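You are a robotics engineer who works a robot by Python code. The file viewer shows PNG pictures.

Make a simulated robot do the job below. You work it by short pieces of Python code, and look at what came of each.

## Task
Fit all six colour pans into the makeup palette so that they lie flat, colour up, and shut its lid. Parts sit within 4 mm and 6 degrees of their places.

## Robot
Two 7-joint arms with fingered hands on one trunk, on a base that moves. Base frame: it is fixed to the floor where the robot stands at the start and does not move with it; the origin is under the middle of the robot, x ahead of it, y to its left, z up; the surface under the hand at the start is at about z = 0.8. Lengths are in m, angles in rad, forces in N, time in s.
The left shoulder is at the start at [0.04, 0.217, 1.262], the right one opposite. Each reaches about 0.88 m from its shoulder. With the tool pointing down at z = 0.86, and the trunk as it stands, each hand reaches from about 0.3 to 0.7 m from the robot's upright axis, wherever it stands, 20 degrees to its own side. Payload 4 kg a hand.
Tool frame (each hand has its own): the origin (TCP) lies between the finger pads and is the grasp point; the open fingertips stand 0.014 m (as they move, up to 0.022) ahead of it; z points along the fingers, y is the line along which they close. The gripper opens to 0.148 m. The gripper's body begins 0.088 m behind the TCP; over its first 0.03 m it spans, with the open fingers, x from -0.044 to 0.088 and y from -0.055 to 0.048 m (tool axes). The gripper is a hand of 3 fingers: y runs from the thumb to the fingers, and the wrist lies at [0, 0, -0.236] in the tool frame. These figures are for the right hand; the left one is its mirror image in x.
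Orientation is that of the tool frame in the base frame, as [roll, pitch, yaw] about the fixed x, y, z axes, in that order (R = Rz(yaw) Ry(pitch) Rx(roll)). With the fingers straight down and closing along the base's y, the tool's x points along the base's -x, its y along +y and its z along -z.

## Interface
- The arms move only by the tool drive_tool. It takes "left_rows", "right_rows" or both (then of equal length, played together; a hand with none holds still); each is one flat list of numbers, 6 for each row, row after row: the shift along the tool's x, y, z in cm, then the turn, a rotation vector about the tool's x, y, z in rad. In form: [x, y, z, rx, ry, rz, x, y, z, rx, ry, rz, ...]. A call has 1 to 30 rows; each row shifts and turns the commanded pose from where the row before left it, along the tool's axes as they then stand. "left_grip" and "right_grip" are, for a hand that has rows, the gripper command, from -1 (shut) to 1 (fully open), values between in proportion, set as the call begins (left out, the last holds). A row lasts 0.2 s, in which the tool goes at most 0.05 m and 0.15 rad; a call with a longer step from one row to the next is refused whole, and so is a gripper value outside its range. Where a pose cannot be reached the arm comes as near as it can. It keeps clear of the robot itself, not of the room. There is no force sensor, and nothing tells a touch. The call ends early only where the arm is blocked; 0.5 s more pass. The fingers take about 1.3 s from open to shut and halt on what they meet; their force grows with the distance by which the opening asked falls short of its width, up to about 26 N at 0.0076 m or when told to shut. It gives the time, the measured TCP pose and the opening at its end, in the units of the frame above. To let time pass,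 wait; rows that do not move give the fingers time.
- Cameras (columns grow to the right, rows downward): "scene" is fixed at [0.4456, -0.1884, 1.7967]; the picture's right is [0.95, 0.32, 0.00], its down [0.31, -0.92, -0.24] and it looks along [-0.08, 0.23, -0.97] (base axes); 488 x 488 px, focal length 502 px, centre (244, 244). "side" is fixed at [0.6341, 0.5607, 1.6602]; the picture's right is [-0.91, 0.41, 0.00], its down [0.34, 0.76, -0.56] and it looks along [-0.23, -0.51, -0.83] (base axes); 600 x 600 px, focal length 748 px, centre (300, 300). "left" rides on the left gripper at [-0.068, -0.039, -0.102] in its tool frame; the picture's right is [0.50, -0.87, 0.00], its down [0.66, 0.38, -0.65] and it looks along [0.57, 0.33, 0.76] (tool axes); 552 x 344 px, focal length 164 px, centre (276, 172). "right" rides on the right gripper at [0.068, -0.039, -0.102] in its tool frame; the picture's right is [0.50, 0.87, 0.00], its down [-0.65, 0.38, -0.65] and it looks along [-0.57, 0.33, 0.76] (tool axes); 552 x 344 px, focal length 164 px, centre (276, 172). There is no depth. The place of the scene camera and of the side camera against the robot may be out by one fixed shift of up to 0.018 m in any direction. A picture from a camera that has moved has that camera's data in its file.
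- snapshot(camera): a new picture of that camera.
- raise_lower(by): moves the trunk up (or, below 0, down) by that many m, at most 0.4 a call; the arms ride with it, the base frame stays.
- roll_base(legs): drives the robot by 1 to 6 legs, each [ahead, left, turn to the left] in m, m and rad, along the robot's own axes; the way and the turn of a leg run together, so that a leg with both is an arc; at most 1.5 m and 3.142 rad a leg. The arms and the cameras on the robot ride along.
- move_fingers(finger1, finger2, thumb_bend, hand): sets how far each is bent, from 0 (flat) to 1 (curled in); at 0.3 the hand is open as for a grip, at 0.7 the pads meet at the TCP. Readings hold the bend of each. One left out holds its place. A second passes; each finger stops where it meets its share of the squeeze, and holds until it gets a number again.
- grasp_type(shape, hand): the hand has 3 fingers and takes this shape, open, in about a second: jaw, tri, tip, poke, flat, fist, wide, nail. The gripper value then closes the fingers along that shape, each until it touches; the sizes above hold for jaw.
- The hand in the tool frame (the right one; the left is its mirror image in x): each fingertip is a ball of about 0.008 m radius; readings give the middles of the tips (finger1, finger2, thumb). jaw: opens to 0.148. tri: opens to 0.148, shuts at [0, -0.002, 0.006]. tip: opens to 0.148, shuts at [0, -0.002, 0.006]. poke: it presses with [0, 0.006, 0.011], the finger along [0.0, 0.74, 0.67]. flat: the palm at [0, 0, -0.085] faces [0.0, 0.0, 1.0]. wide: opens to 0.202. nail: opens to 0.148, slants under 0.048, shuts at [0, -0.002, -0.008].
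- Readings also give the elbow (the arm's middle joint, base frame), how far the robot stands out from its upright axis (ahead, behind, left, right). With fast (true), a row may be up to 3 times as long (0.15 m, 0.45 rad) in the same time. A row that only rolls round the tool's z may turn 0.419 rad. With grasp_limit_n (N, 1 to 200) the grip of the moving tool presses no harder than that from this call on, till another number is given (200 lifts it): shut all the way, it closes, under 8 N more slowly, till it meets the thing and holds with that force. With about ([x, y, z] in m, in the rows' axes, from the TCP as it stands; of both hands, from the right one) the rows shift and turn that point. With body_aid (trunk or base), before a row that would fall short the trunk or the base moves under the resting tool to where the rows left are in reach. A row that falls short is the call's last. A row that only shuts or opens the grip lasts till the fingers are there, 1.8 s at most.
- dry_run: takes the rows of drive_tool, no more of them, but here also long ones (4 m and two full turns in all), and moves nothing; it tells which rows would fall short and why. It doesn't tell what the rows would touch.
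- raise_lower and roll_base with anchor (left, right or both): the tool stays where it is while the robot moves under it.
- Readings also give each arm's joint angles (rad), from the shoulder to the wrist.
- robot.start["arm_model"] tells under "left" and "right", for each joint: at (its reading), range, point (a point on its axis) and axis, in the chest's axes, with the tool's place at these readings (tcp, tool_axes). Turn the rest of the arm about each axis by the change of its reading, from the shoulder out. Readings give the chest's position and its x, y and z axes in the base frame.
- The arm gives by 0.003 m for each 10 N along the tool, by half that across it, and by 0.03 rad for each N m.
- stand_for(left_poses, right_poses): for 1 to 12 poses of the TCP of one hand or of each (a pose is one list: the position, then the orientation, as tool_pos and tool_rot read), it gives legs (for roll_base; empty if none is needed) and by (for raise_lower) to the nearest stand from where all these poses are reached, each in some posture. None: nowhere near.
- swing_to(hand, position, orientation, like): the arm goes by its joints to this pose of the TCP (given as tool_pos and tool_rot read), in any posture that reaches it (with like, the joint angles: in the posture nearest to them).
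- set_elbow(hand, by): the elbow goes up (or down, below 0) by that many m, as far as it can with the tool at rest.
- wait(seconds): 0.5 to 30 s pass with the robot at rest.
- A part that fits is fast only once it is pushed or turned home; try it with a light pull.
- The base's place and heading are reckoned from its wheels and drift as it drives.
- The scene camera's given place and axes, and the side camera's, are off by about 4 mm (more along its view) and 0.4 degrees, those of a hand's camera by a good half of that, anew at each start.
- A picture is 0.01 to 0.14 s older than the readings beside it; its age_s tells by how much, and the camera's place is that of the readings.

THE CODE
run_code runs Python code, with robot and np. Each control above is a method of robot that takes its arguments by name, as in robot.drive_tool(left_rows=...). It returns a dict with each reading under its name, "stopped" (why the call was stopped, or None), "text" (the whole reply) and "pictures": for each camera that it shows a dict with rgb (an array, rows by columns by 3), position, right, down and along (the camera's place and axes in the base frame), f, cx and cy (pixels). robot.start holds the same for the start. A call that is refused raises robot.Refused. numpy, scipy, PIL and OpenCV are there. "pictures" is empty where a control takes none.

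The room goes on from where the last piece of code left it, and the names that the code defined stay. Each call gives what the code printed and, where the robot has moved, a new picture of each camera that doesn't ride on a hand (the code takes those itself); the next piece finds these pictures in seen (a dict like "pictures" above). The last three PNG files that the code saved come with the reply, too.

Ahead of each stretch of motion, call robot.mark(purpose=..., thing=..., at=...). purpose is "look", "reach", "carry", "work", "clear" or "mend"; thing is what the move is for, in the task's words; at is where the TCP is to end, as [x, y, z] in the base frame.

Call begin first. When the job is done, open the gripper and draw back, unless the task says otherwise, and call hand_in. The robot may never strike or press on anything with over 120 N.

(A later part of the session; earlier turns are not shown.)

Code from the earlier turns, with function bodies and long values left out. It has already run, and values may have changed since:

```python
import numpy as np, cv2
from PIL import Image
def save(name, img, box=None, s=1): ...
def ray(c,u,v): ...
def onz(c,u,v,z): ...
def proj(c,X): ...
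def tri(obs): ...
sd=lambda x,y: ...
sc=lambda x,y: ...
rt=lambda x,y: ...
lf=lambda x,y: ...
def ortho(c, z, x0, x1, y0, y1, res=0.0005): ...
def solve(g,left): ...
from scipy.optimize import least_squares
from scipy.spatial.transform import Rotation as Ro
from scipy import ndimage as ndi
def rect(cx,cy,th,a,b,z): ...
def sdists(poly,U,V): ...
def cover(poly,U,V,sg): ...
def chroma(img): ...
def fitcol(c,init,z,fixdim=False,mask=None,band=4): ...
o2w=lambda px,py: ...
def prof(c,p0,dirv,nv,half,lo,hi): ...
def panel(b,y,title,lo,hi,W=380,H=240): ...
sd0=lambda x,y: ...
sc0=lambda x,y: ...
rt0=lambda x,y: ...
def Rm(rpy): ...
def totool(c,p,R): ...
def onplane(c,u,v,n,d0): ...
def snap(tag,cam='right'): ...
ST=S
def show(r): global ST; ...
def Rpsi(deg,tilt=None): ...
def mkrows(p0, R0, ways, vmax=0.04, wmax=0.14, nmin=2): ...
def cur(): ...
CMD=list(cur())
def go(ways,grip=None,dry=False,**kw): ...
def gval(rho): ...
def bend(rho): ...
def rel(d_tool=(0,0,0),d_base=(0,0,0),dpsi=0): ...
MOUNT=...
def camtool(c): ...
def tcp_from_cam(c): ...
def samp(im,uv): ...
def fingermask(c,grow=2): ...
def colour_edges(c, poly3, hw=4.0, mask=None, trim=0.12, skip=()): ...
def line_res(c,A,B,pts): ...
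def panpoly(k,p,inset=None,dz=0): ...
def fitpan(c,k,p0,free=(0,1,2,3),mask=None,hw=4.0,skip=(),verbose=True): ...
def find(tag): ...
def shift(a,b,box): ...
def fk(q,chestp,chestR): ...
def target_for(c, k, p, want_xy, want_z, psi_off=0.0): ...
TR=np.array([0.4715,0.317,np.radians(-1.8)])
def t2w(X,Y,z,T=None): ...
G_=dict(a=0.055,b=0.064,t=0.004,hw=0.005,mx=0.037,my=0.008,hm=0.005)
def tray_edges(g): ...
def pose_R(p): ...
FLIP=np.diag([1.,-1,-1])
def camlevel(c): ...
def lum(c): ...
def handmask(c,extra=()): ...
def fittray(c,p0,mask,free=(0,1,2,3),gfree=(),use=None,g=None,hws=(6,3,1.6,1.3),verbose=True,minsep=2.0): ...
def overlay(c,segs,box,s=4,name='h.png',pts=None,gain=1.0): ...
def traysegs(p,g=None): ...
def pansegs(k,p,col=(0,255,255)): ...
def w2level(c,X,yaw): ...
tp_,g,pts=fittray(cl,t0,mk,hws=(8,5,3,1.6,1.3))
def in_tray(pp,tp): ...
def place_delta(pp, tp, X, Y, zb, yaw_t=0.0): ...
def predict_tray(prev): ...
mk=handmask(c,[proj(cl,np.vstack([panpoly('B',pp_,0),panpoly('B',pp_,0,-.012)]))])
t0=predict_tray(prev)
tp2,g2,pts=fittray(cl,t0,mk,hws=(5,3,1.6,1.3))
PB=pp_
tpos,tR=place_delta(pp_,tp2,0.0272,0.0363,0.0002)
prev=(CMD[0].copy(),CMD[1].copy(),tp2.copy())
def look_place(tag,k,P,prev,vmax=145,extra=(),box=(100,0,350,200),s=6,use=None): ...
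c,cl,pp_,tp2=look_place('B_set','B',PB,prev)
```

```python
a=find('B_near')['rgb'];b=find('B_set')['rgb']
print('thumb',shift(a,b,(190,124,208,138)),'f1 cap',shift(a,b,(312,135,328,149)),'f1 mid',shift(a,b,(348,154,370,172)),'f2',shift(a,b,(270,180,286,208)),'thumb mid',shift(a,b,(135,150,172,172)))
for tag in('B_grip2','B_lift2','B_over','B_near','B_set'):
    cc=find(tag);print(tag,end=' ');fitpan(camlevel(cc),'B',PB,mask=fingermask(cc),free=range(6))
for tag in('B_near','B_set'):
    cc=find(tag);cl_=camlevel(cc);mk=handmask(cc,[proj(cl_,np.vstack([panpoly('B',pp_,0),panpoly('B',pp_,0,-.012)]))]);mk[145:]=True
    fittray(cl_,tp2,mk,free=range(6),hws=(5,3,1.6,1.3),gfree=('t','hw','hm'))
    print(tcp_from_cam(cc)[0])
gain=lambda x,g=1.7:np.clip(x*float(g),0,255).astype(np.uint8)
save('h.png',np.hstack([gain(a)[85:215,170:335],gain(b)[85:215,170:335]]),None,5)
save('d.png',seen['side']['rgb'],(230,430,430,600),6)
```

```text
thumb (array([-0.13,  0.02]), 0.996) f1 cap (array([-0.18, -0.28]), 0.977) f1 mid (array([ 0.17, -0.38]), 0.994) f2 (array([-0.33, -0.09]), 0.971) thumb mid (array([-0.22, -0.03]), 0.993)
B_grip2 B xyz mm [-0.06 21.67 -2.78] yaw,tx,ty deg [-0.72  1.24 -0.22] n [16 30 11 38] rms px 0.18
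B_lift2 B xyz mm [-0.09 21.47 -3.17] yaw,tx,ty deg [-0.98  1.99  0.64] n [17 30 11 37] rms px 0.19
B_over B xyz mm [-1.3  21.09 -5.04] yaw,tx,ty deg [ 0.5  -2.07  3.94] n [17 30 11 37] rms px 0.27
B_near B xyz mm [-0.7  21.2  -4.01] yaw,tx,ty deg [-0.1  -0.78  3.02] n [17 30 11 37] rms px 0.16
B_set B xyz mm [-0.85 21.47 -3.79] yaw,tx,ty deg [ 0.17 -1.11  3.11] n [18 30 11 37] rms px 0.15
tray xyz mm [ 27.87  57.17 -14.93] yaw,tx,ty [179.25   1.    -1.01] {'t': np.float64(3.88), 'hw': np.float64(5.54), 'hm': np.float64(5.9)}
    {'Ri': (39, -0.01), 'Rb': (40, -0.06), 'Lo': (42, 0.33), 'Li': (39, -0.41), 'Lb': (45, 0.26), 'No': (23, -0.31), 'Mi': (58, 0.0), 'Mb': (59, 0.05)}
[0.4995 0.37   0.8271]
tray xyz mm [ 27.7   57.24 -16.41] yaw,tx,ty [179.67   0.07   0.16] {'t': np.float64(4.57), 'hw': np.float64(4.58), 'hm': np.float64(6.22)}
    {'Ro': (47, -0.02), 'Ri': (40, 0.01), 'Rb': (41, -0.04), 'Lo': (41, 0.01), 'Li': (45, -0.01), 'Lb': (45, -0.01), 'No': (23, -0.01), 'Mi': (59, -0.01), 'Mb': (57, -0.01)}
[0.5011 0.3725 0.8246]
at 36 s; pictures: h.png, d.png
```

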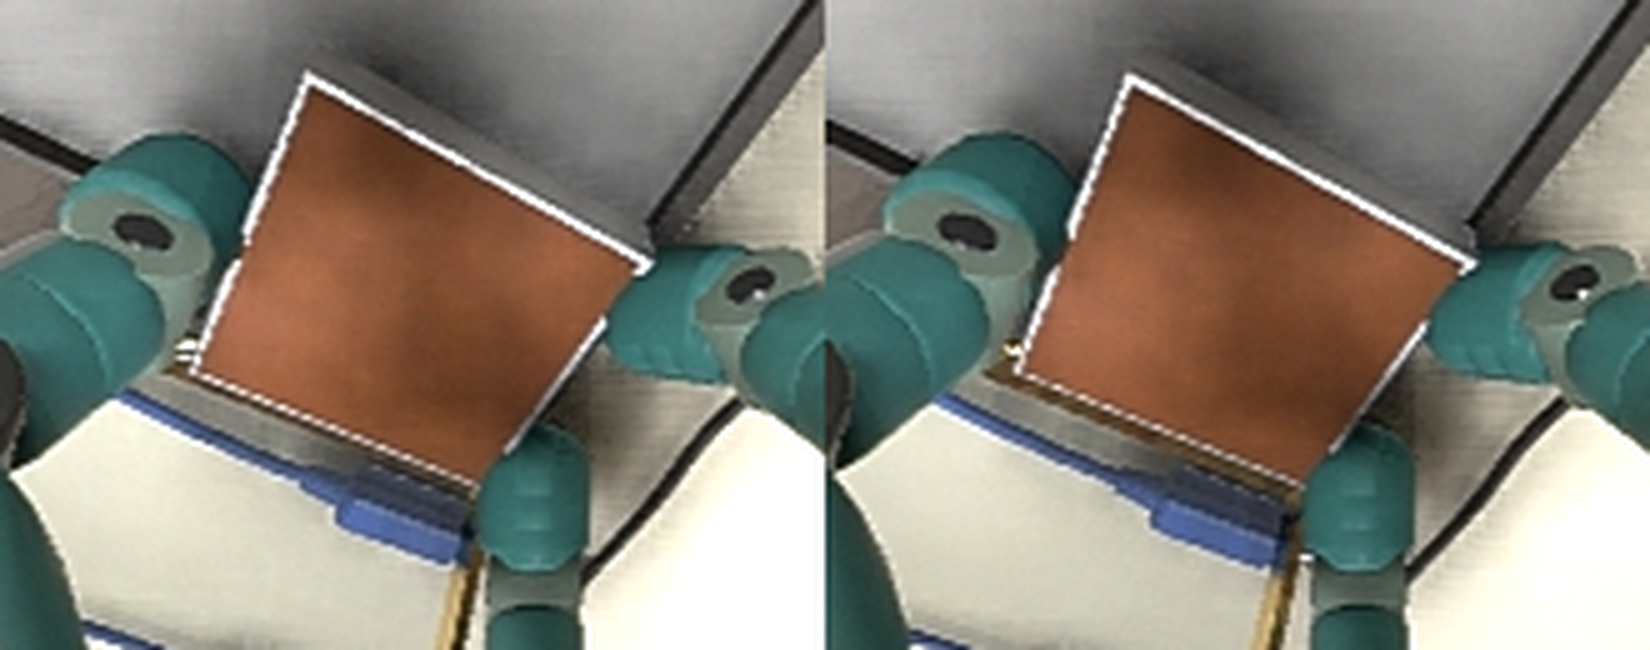

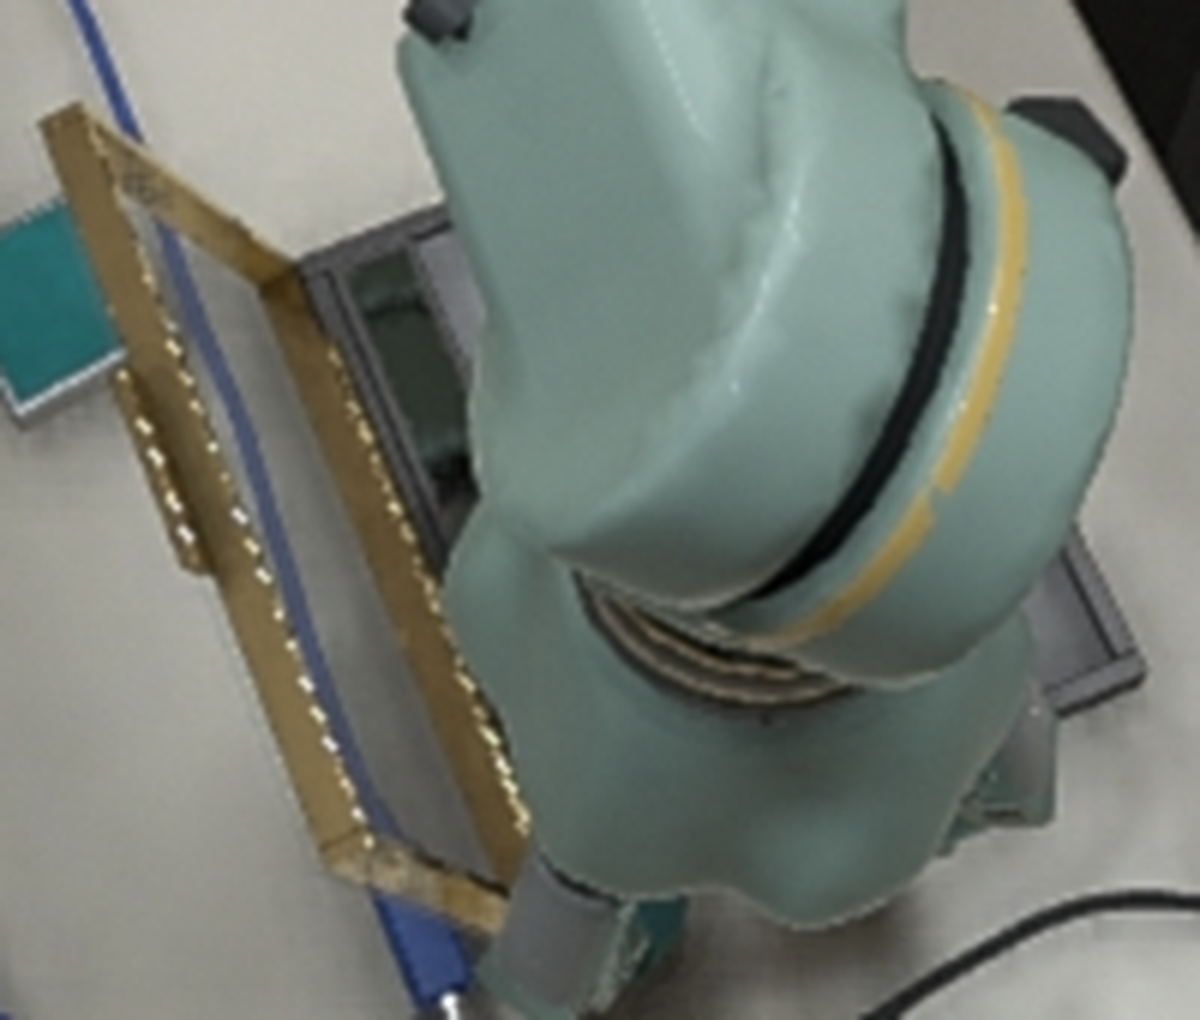

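```python
sc_=0.987
for k in G_: G_[k]*=sc_
tp2,g2,pts=fittray(cl,np.r_[cl['position']+(tp2[:3]-cl['position'])*sc_,tp2[3:]],mk,hws=(3,1.6,1.3))
print(in_tray(pp_,tp2))
prev=(CMD[0]+[0,0,0.0014],CMD[1].copy(),tp2.copy())
go([rel(d_base=(-0.0006,0,0.002)),rel(d_base=(-0.002,0,0.0016)),rel(d_base=(-0.002,0,0.0003))],nmin=3)
c,cl,pp_,tp2=look_place('B_set2','B',PB,prev)
a=find('B_near')['rgb'];b=c['rgb']
print('thumb',shift(a,b,(190,124,208,138)),'f1 cap',shift(a,b,(312,135,328,149)),'f1 mid',shift(a,b,(348,154,370,172)),'f2',shift(a,b,(270,180,286,208)),'thumb mid',shift(a,b,(135,150,172,172)))
```

```text
tray xyz mm [ 28.05  57.08 -14.88] yaw,tx,ty [179.7   0.    0. ] {}
    {'Ro': (47, 0.1), 'Ri': (40, -0.04), 'Rb': (41, -0.1), 'Lo': (41, -0.13), 'Li': (45, 0.06), 'Lb': (45, 0.05), 'No': (23, -0.01), 'Mi': (59, -0.09), 'Mb': (57, 0.08)}
(array([0.028 , 0.0358, 0.0116]), np.float64(0.2346994547841348))
t 36.9 stopped None pos [0.4996 0.372  0.8244] psi 88.88 z axis [-0.0021 -0.0076 -1.    ]
  bend [0.64, 0.63, 0.48] gap 0.0533 rho [20.6371 20.5302 55.3008] z [6.3 5.3 7.7]
  q [1.049, 0.335, -1.37, 1.436, -2.644, 1.845, 2.522] elbow [0.4554, 0.0963, 1.0923] chest z 1.2616
  rows 3 err mm [-0.1275  0.6443  0.5779] rot deg [-0.4326  0.1233  0.0563]
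B xyz mm [-0.29 21.29 -3.3 ] yaw,tx,ty deg [-0.75  0.    0.  ] n [17 30 10 37] rms px 0.19
tray xyz mm [ 26.97  56.68 -15.25] yaw,tx,ty [179.69   0.     0.  ] {}
    {'Ro': (48, 0.1), 'Ri': (42, -0.02), 'Rb': (43, -0.1), 'Lo': (42, -0.11), 'Li': (44, 0.06), 'Lb': (44, 0.06), 'No': (25, -0.0), 'Mi': (57, -0.09), 'Mb': (56, 0.1)}
=> X 27.06 Y 35.53 bottom 0.45 yaw -0.44
thumb (array([-0.04, -0.03]), 0.998) f1 cap (array([-0.96,  1.19]), 0.981) f1 mid (array([-1.19,  0.66]), 0.982) f2 (array([-0.44,  0.06]), 0.966) thumb mid (array([-0.19, -0.02]), 0.994)
at 37 s; pictures: scene, side, h.png
```

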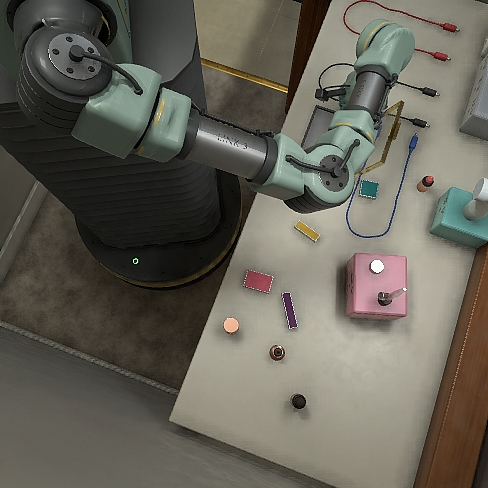

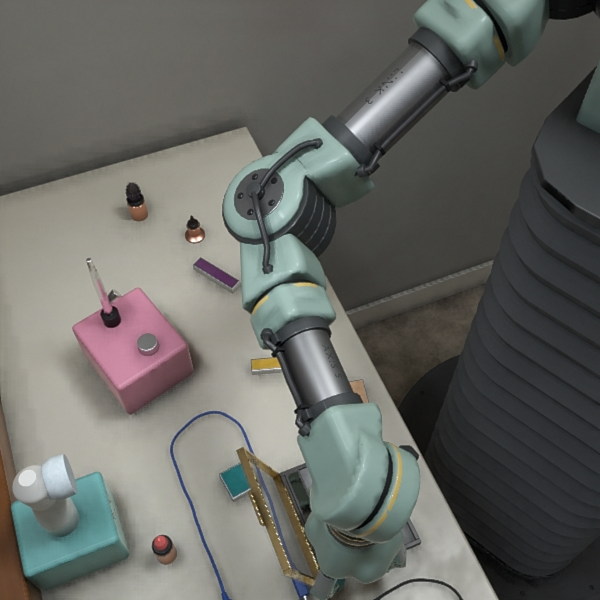

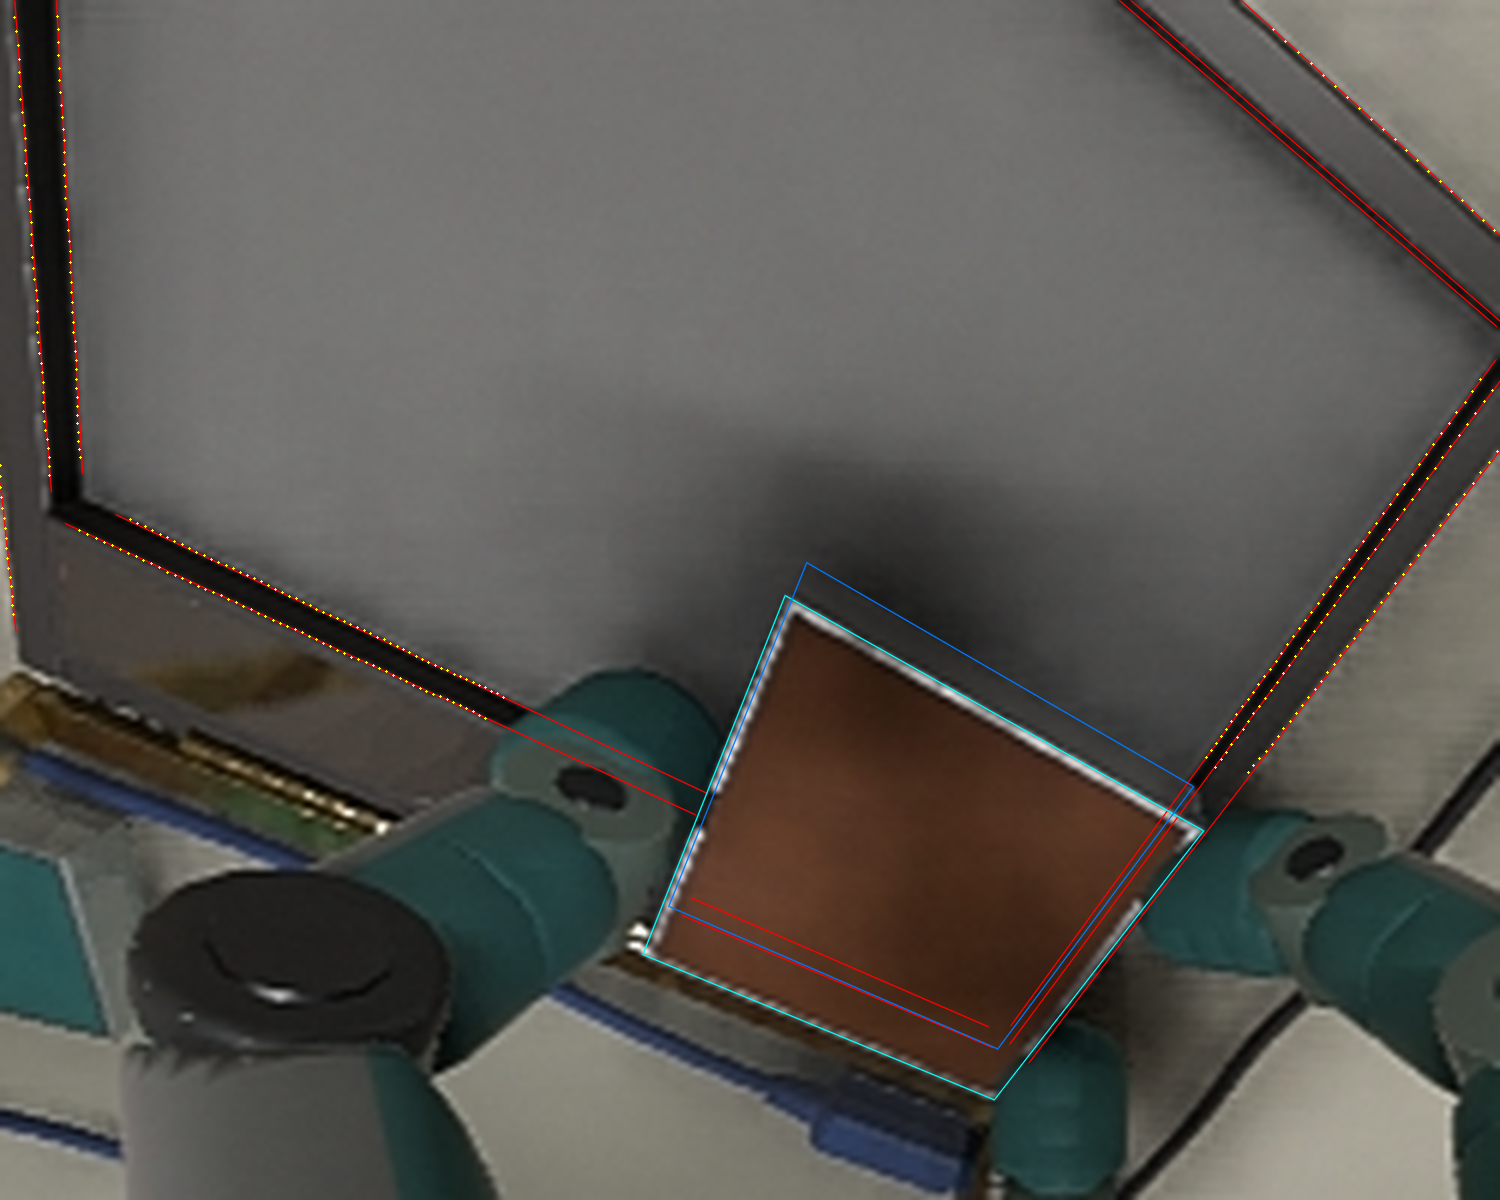

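```python
robot.mark(purpose='clear',thing='brown colour pan',at=[0.49,0.36,0.87])
prev=(CMD[0].copy(),CMD[1].copy(),tp2.copy())
r=robot.move_fingers(finger1=0.61,finger2=0.61,thumb_bend=0.44,hand='right');show(r)
c=snap('B_rel');cl=camlevel(c)
p1=fitpan(cl,'B',(0,.0215,-.008,0),mask=fingermask(c));p1=fitpan(cl,'B',p1,mask=fingermask(c),free=range(6))
c,cl,pp_,tp2=look_place('B_rel','B',np.r_[p1[:2],tp2[2]+0.0069,0],prev)
```

```text
t 37.8 stopped None pos [0.4987 0.3708 0.8245] psi 88.88 z axis [-0.0001 -0.0076 -1.    ]
  bend [0.64, 0.63, 0.44] gap 0.0617 rho [20.5251 21.4723 64.4003] z [5.  5.4 6.6]
  q [1.045, 0.333, -1.372, 1.435, -2.646, 1.843, 2.524] elbow [0.4537, 0.095, 1.0923] chest z 1.2616
B xyz mm [-0.67 21.99 -5.85] yaw,tx,ty deg [-0.48  0.    0.  ] n [30 30 12 37] rms px 0.22
B xyz mm [-0.74 22.05 -5.96] yaw,tx,ty deg [-0.18 -1.03  0.06] n [29 30 11 37] rms px 0.18
B xyz mm [-1.85 22.11 -8.35] yaw,tx,ty deg [-0.38  0.    0.  ] n [29 29 13 36] rms px 0.78
tray xyz mm [ 26.5   56.64 -14.05] yaw,tx,ty [179.68   0.     0.  ] {}
    {'Ro': (49, 0.12), 'Ri': (42, -0.02), 'Rb': (43, -0.11), 'Lo': (42, -0.11), 'Li': (44, 0.05), 'Lb': (44, 0.04), 'No': (26, 0.01), 'Mi': (51, -0.09), 'Mb': (49, 0.12)}
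=> X 28.16 Y 34.69 bottom -5.81 yaw -0.06
at 38 s; pictures: scene, side, h.png
```

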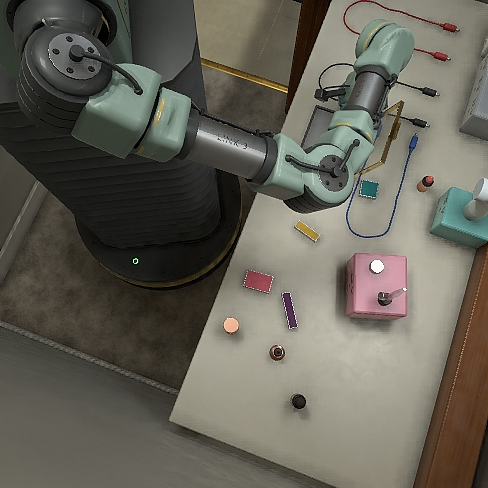

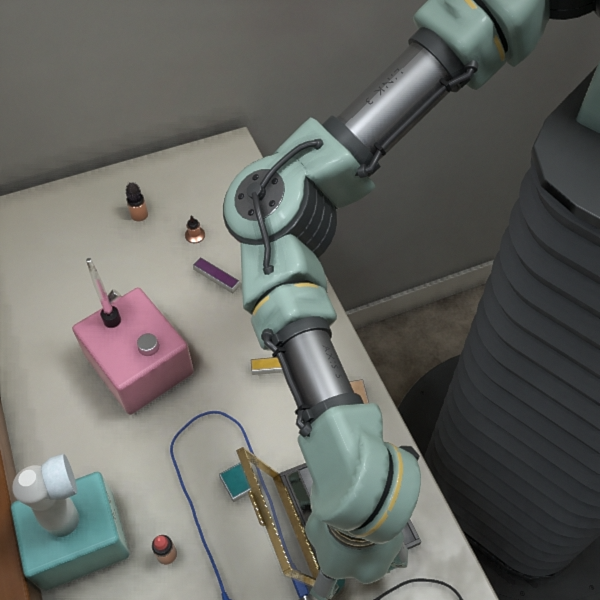

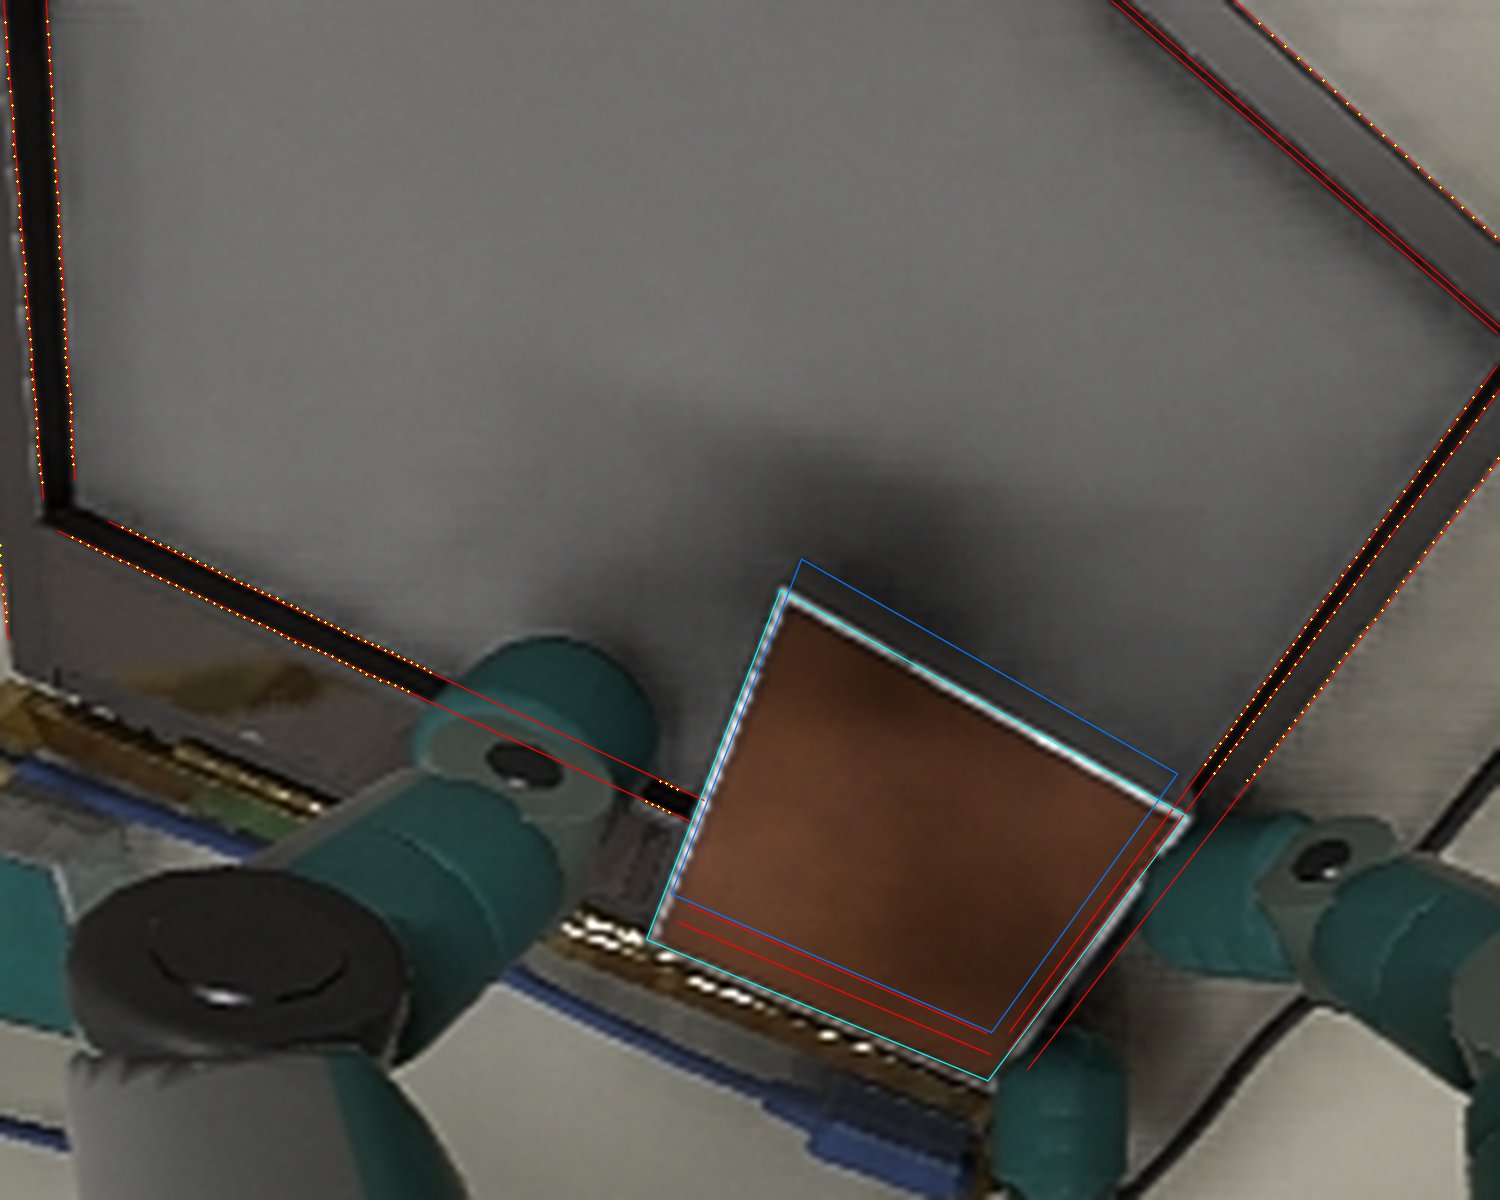

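```python
robot.mark(purpose='work',thing='brown colour pan',at=[0.499,0.383,0.825])
prev=(CMD[0].copy(),CMD[1].copy(),tp2.copy())
Yd=CMD[1][:,1]
go([(CMD[0]+[0,0,0.0016]+Yd*0.002,CMD[1]),(CMD[0]+[0,0,0.0016]+Yd*0.0118,CMD[1])],vmax=0.005)
c=snap('B_push');cl=camlevel(c)
p1=fitpan(cl,'B',(0,.031,-.007,0),mask=fingermask(c));p2=fitpan(cl,'B',p1,mask=fingermask(c),free=range(6))
c,cl,pp_,tp2=look_place('B_push','B',p1,prev)
```

```text
t 39.2 stopped None pos [0.4996 0.3829 0.8258] psi 88.71 z axis [-0.0023 -0.0115 -0.9999]
  bend [0.61, 0.61, 0.44] gap 0.0623 rho [25.1766 24.8847 62.3065] z [5.7 6.7 7.4]
  q [1.056, 0.302, -1.374, 1.395, -2.644, 1.845, 2.515] elbow [0.4508, 0.1075, 1.0923] chest z 1.2616
  rows 4 err mm [-0.3702 -0.2532  0.3779] rot deg [-0.6616  0.1289 -0.1153]
B xyz mm [-0.56 27.52 -8.21] yaw,tx,ty deg [0.39 0.   0.  ] n [18 30 26 38] rms px 0.19
B xyz mm [-0.58 27.57 -8.23] yaw,tx,ty deg [ 0.52 -0.52 -0.02] n [18 30 26 38] rms px 0.17
B xyz mm [-0.56 27.51 -8.21] yaw,tx,ty deg [0.46 0.   0.  ] n [17 30 26 38] rms px 0.20
tray xyz mm [ 26.42  68.44 -15.32] yaw,tx,ty [180.38   0.     0.  ] {}
    {'Ri': (36, -0.16), 'Rb': (37, 0.28), 'Lo': (42, -0.01), 'No': (16, 0.02), 'Mi': (63, -0.09), 'Mb': (62, 0.12)}
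=> X 27.25 Y 40.75 bottom -4.40 yaw 0.08
at 39 s; pictures: scene, side, h.png
```

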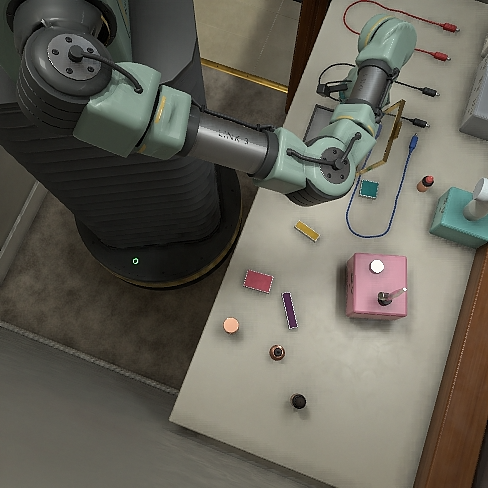

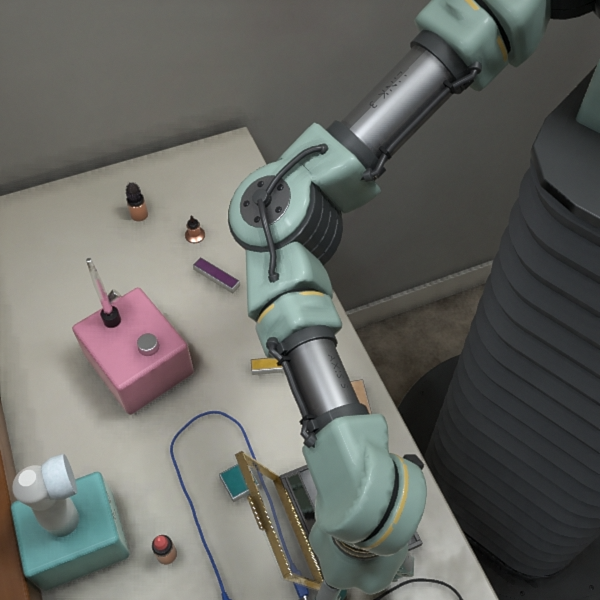

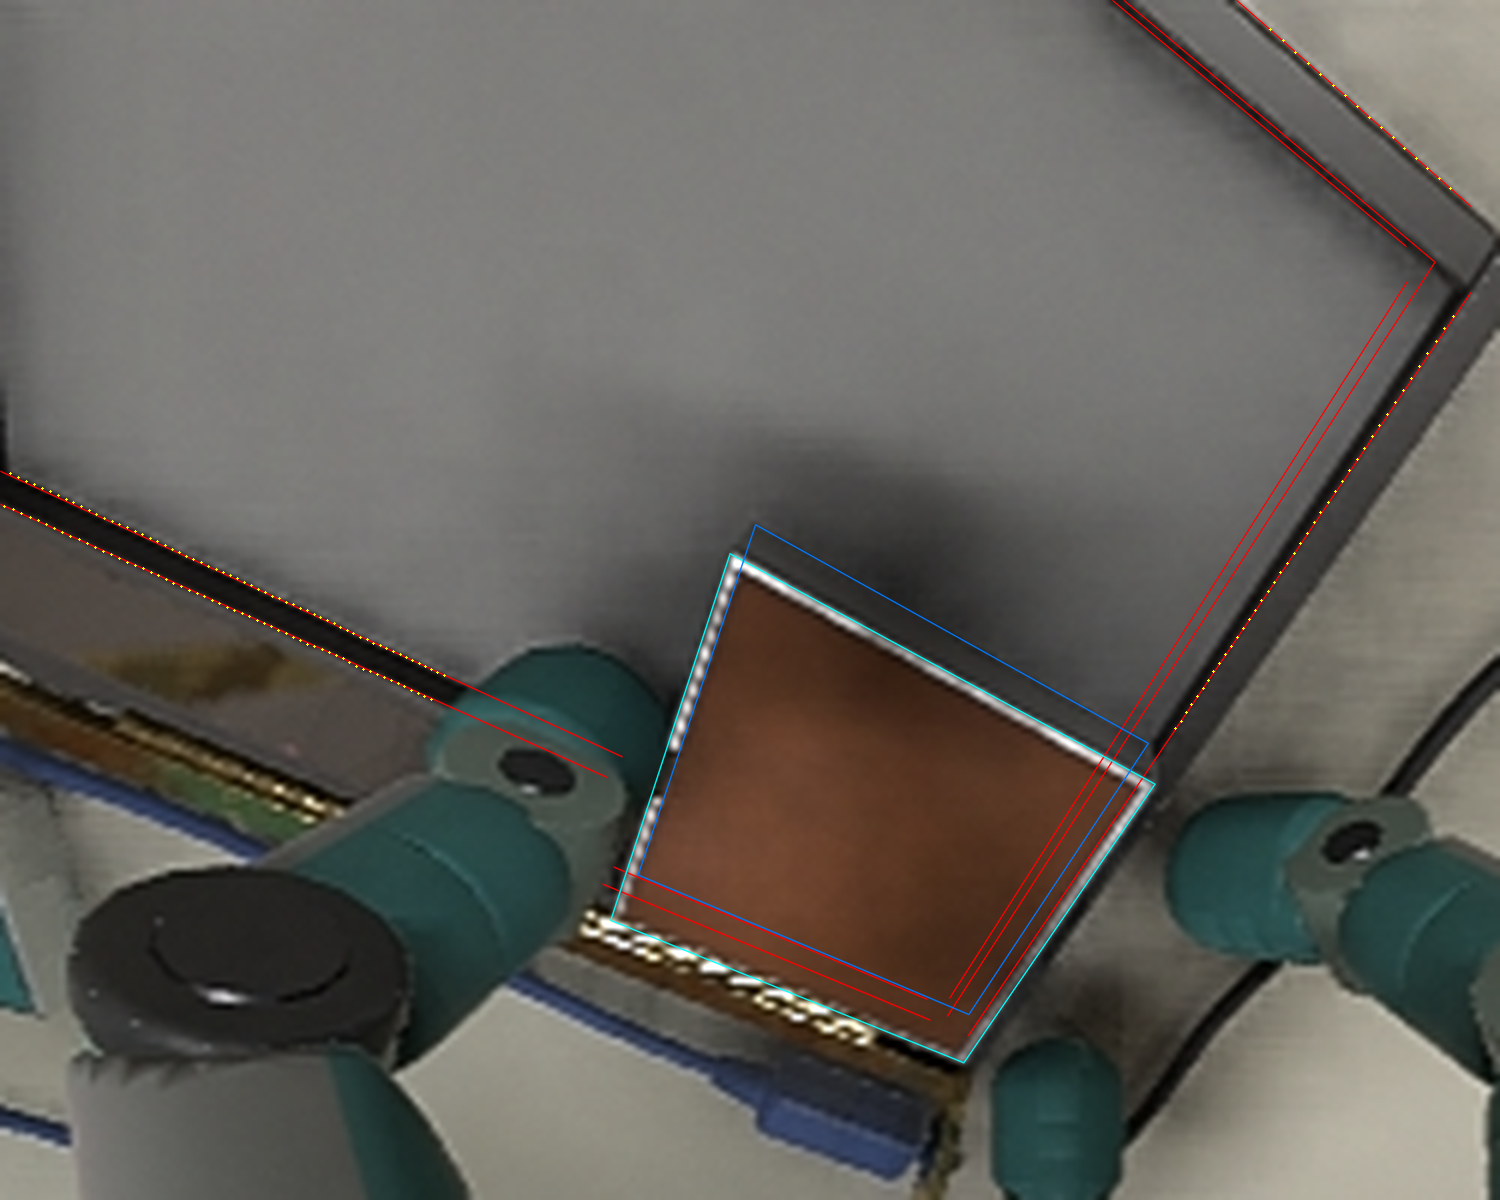

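```python
mk=handmask(c,[proj(cl,np.vstack([panpoly('B',p1,0),panpoly('B',p1,0,-.012)]))]);mk[145:]=True
t0=tp2.copy();t0[1]=0.0645
tp2,g2,pts=fittray(cl,t0,mk,hws=(3,1.6,1.3,1.3))
print(in_tray(p1,tp2))
tp3,g3,pts=fittray(cl,tp2,mk,hws=(1.6,1.3,1.3),gfree=('t','hw','hm','mx'),free=range(6))
print(in_tray(p1,tp3))
overlay(cl,traysegs(tp2,g2)+pansegs('B',p1),(70,0,360,200),5,pts=pts[:,1:3],gain=1.4)
# profile across the pan's near face foot and the left wall
R=pose_R(tp2)
rows=[]
for nm,p0,d,n,half in [('left wall',tp2[:3]+R@np.array([-0.025,G_['b'],0]),R[:,0],R[:,1],0.018),('right wall',tp2[:3]+R@np.array([0.015,-G_['b'],0]),R[:,0],-R[:,1],0.015),('near wall',tp2[:3]+R@np.array([-G_['a'],0.05,0]),R[:,1],-R[:,0],0.008),('mirror',tp2[:3]+R@np.array([G_['mx'],-0.04,0]),R[:,1],R[:,0],0.015)]:
    b,y=prof(cl,p0,d,n,half,-0.007,0.008);v=p0-cl['position']
    rows.append(panel(b,y*1.5,f"{nm} tan={(v@n)/abs(v[2]):.3f}",-7,8))
save('prof.png',np.hstack(rows))
```

```text
tray xyz mm [ 26.46  63.94 -15.25] yaw,tx,ty [180.35   0.     0.  ] {}
    {'Ro': (46, 0.12), 'Ri': (39, -0.02), 'Rb': (39, -0.11), 'Lo': (44, -0.08), 'Li': (43, 0.09), 'Lb': (43, -0.02), 'No': (20, 0.02), 'Mi': (58, -0.09), 'Mb': (56, 0.1)}
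(array([0.0272, 0.0363, 0.007 ]), np.float64(0.04757387494049681))
tray xyz mm [ 26.57  64.04 -15.12] yaw,tx,ty [180.32  -0.24   0.15] {'t': np.float64(4.52), 'hw': np.float64(4.52), 'hm': np.float64(6.17), 'mx': np.float64(36.65)}
    {'Ro': (46, 0.0), 'Ri': (38, 0.03), 'Rb': (39, -0.01), 'Lo': (44, 0.02), 'Li': (43, 0.06), 'Lb': (43, -0.07), 'No': (19, -0.0), 'Mi': (58, -0.0), 'Mb': (57, 0.0)}
(array([0.0274, 0.0364, 0.0067]), np.float64(0.07743717764918756))
at 39 s; pictures: h.png, prof.png
```

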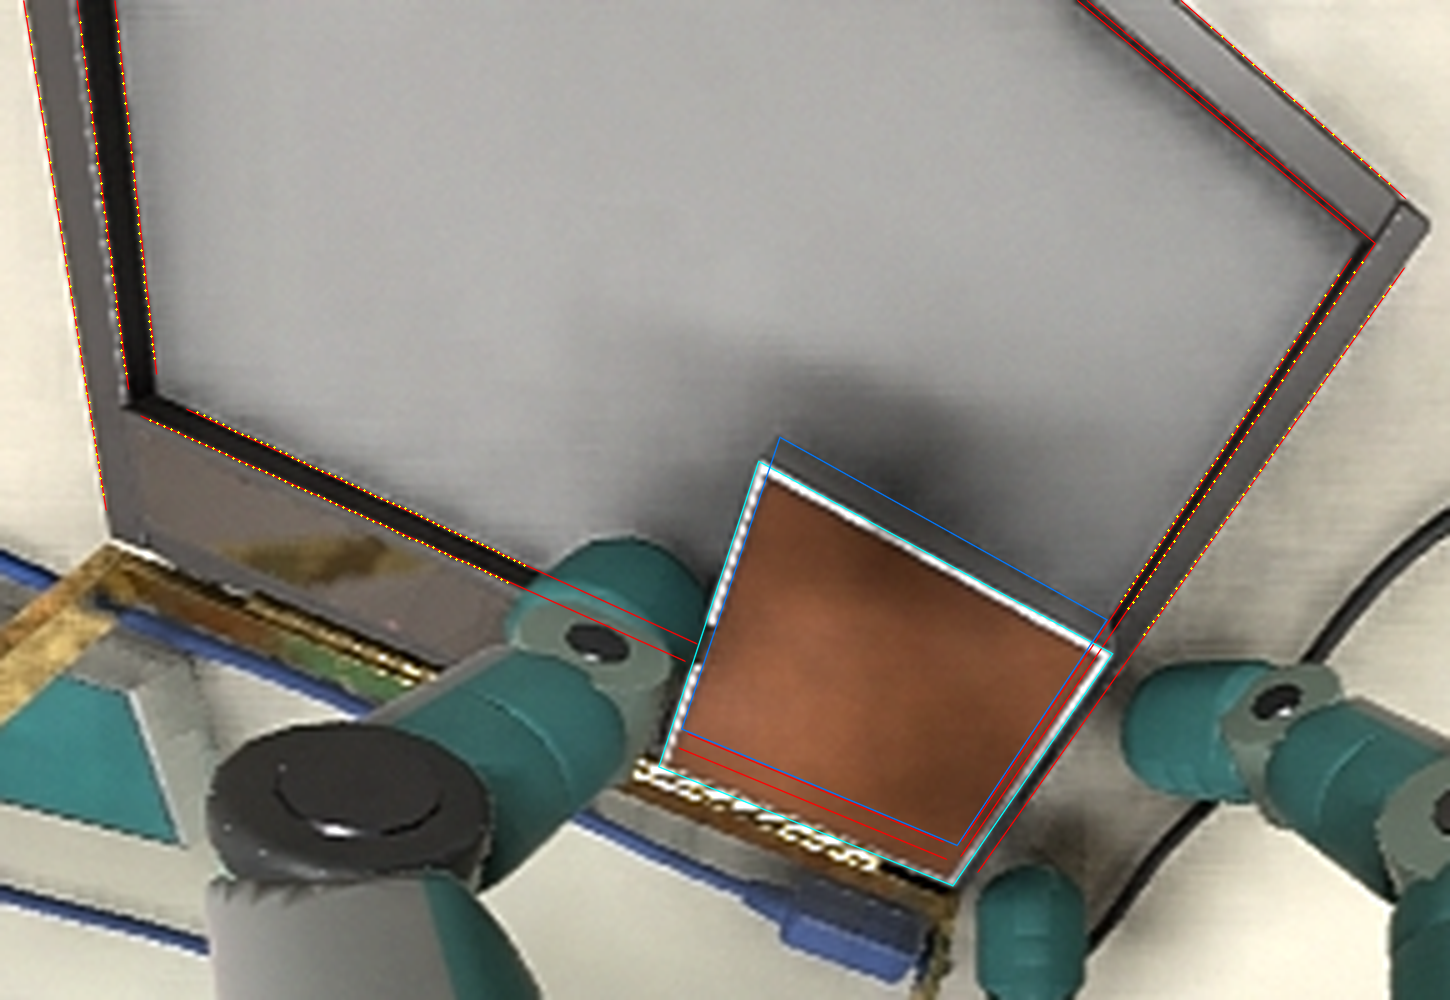

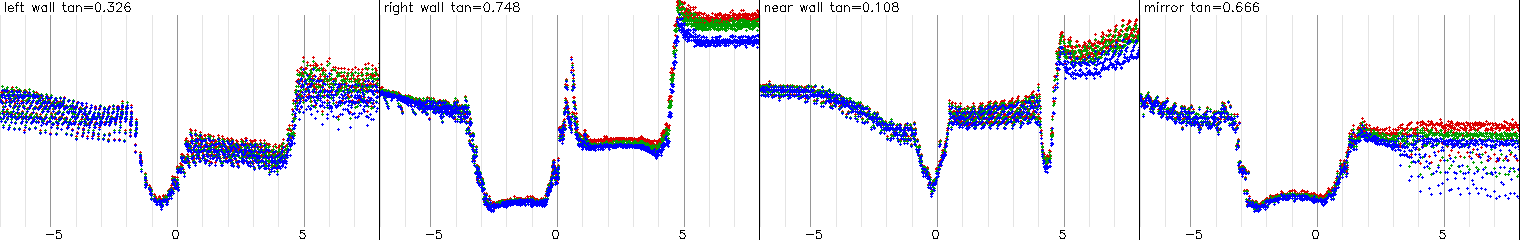

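```python
G_.update(t=0.00453,hw=0.00452,hm=0.0061,mx=0.03665)
PLACED={'B':np.array([0.0273,0.0363,0.007,0.0,0,0])}
def tray_world(c,tp):
    p0,R0=tcp_from_cam(c);X=p0+R0@FLIP@tp[:3];ax=R0@FLIP@pose_R(tp)[:,0]
    return X,np.arctan2(ax[1],ax[0])
X,yw=tray_world(c,tp2);print('tray world',X,np.degrees(yw));TR=np.r_[X[:2],yw];TRZ=X[2]
PP=np.array([0.4962,-0.0578]);psiP=30.6
tP=np.r_[PP+0.0062*np.array([np.cos(np.radians(psiP)),np.sin(np.radians(psiP))]),0.85]
w1=[(CMD[0]+[-0.004,0.003,0.028],Rpsi(88))]
w2=[([0.465,0.30,0.88],Rpsi(80)),([0.47,0.08,0.885],Rpsi(45)),([0.498,-0.045,0.868],Rpsi(32)),(tP,Rpsi(psiP),0.6)]
go(w1+w2+[(tP-[0,0,0.036],Rpsi(psiP))],dry=True);
```

```text
tray world [0.4719 0.3189 0.8092] -0.8714338212576861
15 rows every row is in reach
right fingertips at the last pose, as now bent (base frame): [[0.501, -0.029, 0.808], [0.522, -0.066, 0.808], [0.448, -0.085, 0.807]]
at 39 s; pictures: scene, side
```

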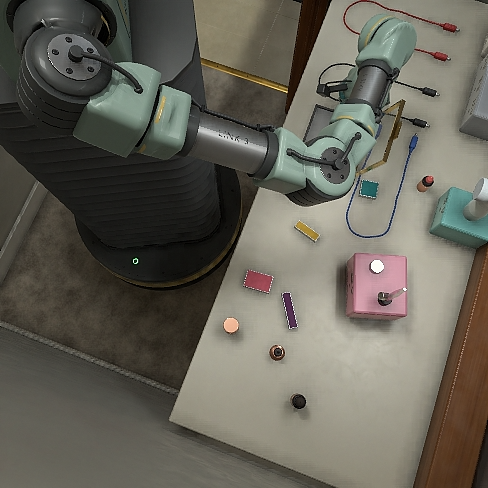

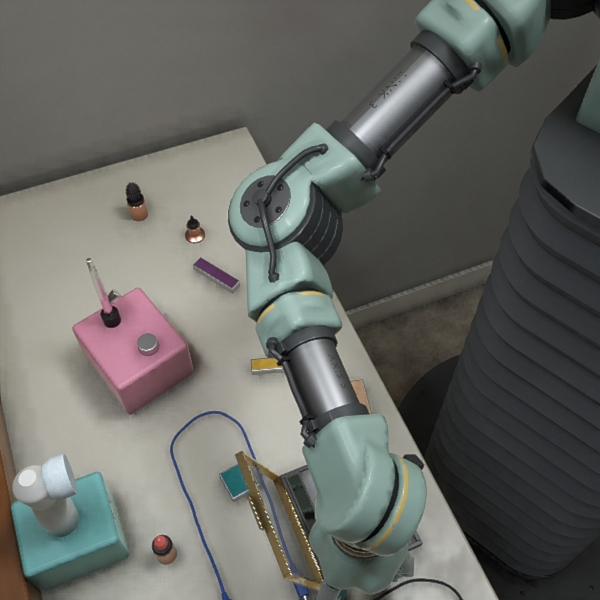

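```python
def simarm(ways,q0=None,start=None,verbose=True,**opt):
    chp=np.array(ST['chest position']);chR=np.array(ST['chest axes']).T
    q=np.array(ST['right_joint angles'] if q0 is None else q0,float)
    p0,R0=CMD if start is None else start
    rows,pp,RR=mkrows(p0,R0,ways,**opt);out=[]
    for p,R in zip(pp,RR):
        for it in range(6):
            t,Rt_,P_,A_=fk(q,chp,chR);Rt_=Ro.from_matrix(Rt_).as_matrix()
            e=np.r_[p-t,Ro.from_matrix(R@Rt_.T).as_rotvec()]
            J=np.array([np.r_[np.cross(A_[i],t-P_[i]),A_[i]] for i in range(7)]).T
            q=q+np.linalg.pinv(J)@e
        out.append(np.r_[q,fk(q,chp,chR)[2][3]])
    out=np.array(out)
    if verbose: print('q end',out[-1,:7],'\nq min',out[:,:7].min(0),'\nq max',out[:,:7].max(0),'\nelbow end',out[-1,7:],'elbow min y %.3f min z %.3f'%(out[:,8].min(),out[:,9].min()))
    return out
o=simarm(w1+w2+[(tP-[0,0,0.036],Rpsi(psiP))]);print(o[:,6])
```

```text
q end [ 0.4089  1.3388 -0.9348  1.8684 -2.343   1.3718  3.1958] 
q min [ 0.4089  0.2933 -1.366   1.3689 -2.6766  1.3718  2.5018] 
q max [ 1.1027  1.4072 -0.9034  2.1451 -2.3135  2.026   3.1958] 
elbow end [ 0.3384 -0.2465  1.1707] elbow min y -0.255 min z 1.091
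[2.5018 2.52   2.6004 2.702  2.7745 2.8538 2.9249 2.9897 3.051  3.1123 3.1472 3.1519 3.1558 3.1724 3.1894 3.1958]
at 39 s; pictures: none, as the robot has not moved
```

```python
psiP=210.6
u=lambda d:np.array([np.cos(np.radians(d)),np.sin(np.radians(d))])
tP=np.r_[PP+0.0062*u(psiP),0.848]
w1=[(CMD[0]+[-0.004,0.003,0.028],Rpsi(89))]
w2=[([0.46,0.30,0.878],Rpsi(108)),([0.46,0.10,0.885],Rpsi(162)),([0.488,-0.045,0.868],Rpsi(203)),(tP,Rpsi(psiP),0.8)]
o=simarm(w1+w2)
robot.mark(purpose='clear',thing='brown colour pan',at=[float(x) for x in w1[0][0]])
go(w1,vmax=0.02)
robot.mark(purpose='reach',thing='purple colour pan',at=[float(tP[0]),float(tP[1]),0.815])
go(w2,grip=gval(0.027),grasp_limit_n=8)
c=snap('P_hover');cl=camlevel(c)
p=fitpan(cl,'P',w2level(c,[*PP,0.8115],np.radians(-59.5)),mask=fingermask(c))
overlay(cl,pansegs('P',p),(156,40,396,220),5)
```

```text
q end [ 1.1616  1.4509 -1.7524  1.966  -2.2146  1.2417  0.1703] 
q min [ 1.055   0.2933 -1.7524  1.3689 -2.6376  1.2417  0.1703] 
q max [ 1.2009  1.4549 -1.366   2.1782 -2.2146  1.9262  2.5095] 
elbow end [ 0.3475 -0.2523  1.2282] elbow min y -0.253 min z 1.091
t 40.6 stopped None pos [0.4955 0.3879 0.8525] psi 88.94 z axis [-0.0012 -0.0096 -1.    ]
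  bend [0.61, 0.61, 0.44] gap 0.0586 rho [25.1766 24.8847 58.3021] z [5.7 6.7 6.3]
  q [1.103, 0.309, -1.375, 1.454, -2.632, 1.902, 2.531] elbow [0.4619, 0.1074, 1.1057] chest z 1.2616
  rows 3 err mm [-0.4702  1.7468 -0.9221] rot deg [-0.5485  0.0672 -0.065 ]
t 45.4 stopped None pos [ 0.4906 -0.0596  0.848 ] psi -149.59 z axis [-0.0007 -0.0039 -1.    ]
  bend [0.6, 0.6, 0.6] gap 0.0371 rho [26.3956 26.8287 27.4182] z [5.7 5.9 5.3]
  q [1.096, 1.463, -1.686, 1.986, -2.236, 1.253, 0.18] elbow [0.344, -0.2529, 1.2301] chest z 1.2623
  rows 17 err mm [-0.2634  1.3561  0.    ] rot deg [-0.2235  0.0407 -0.1878]
P xyz mm [ -0.09   2.69 -36.39] yaw,tx,ty deg [-0.29  0.    0.  ] n [25  6 33  8] rms px 0.23
at 45 s; pictures: scene, side, h.png
```

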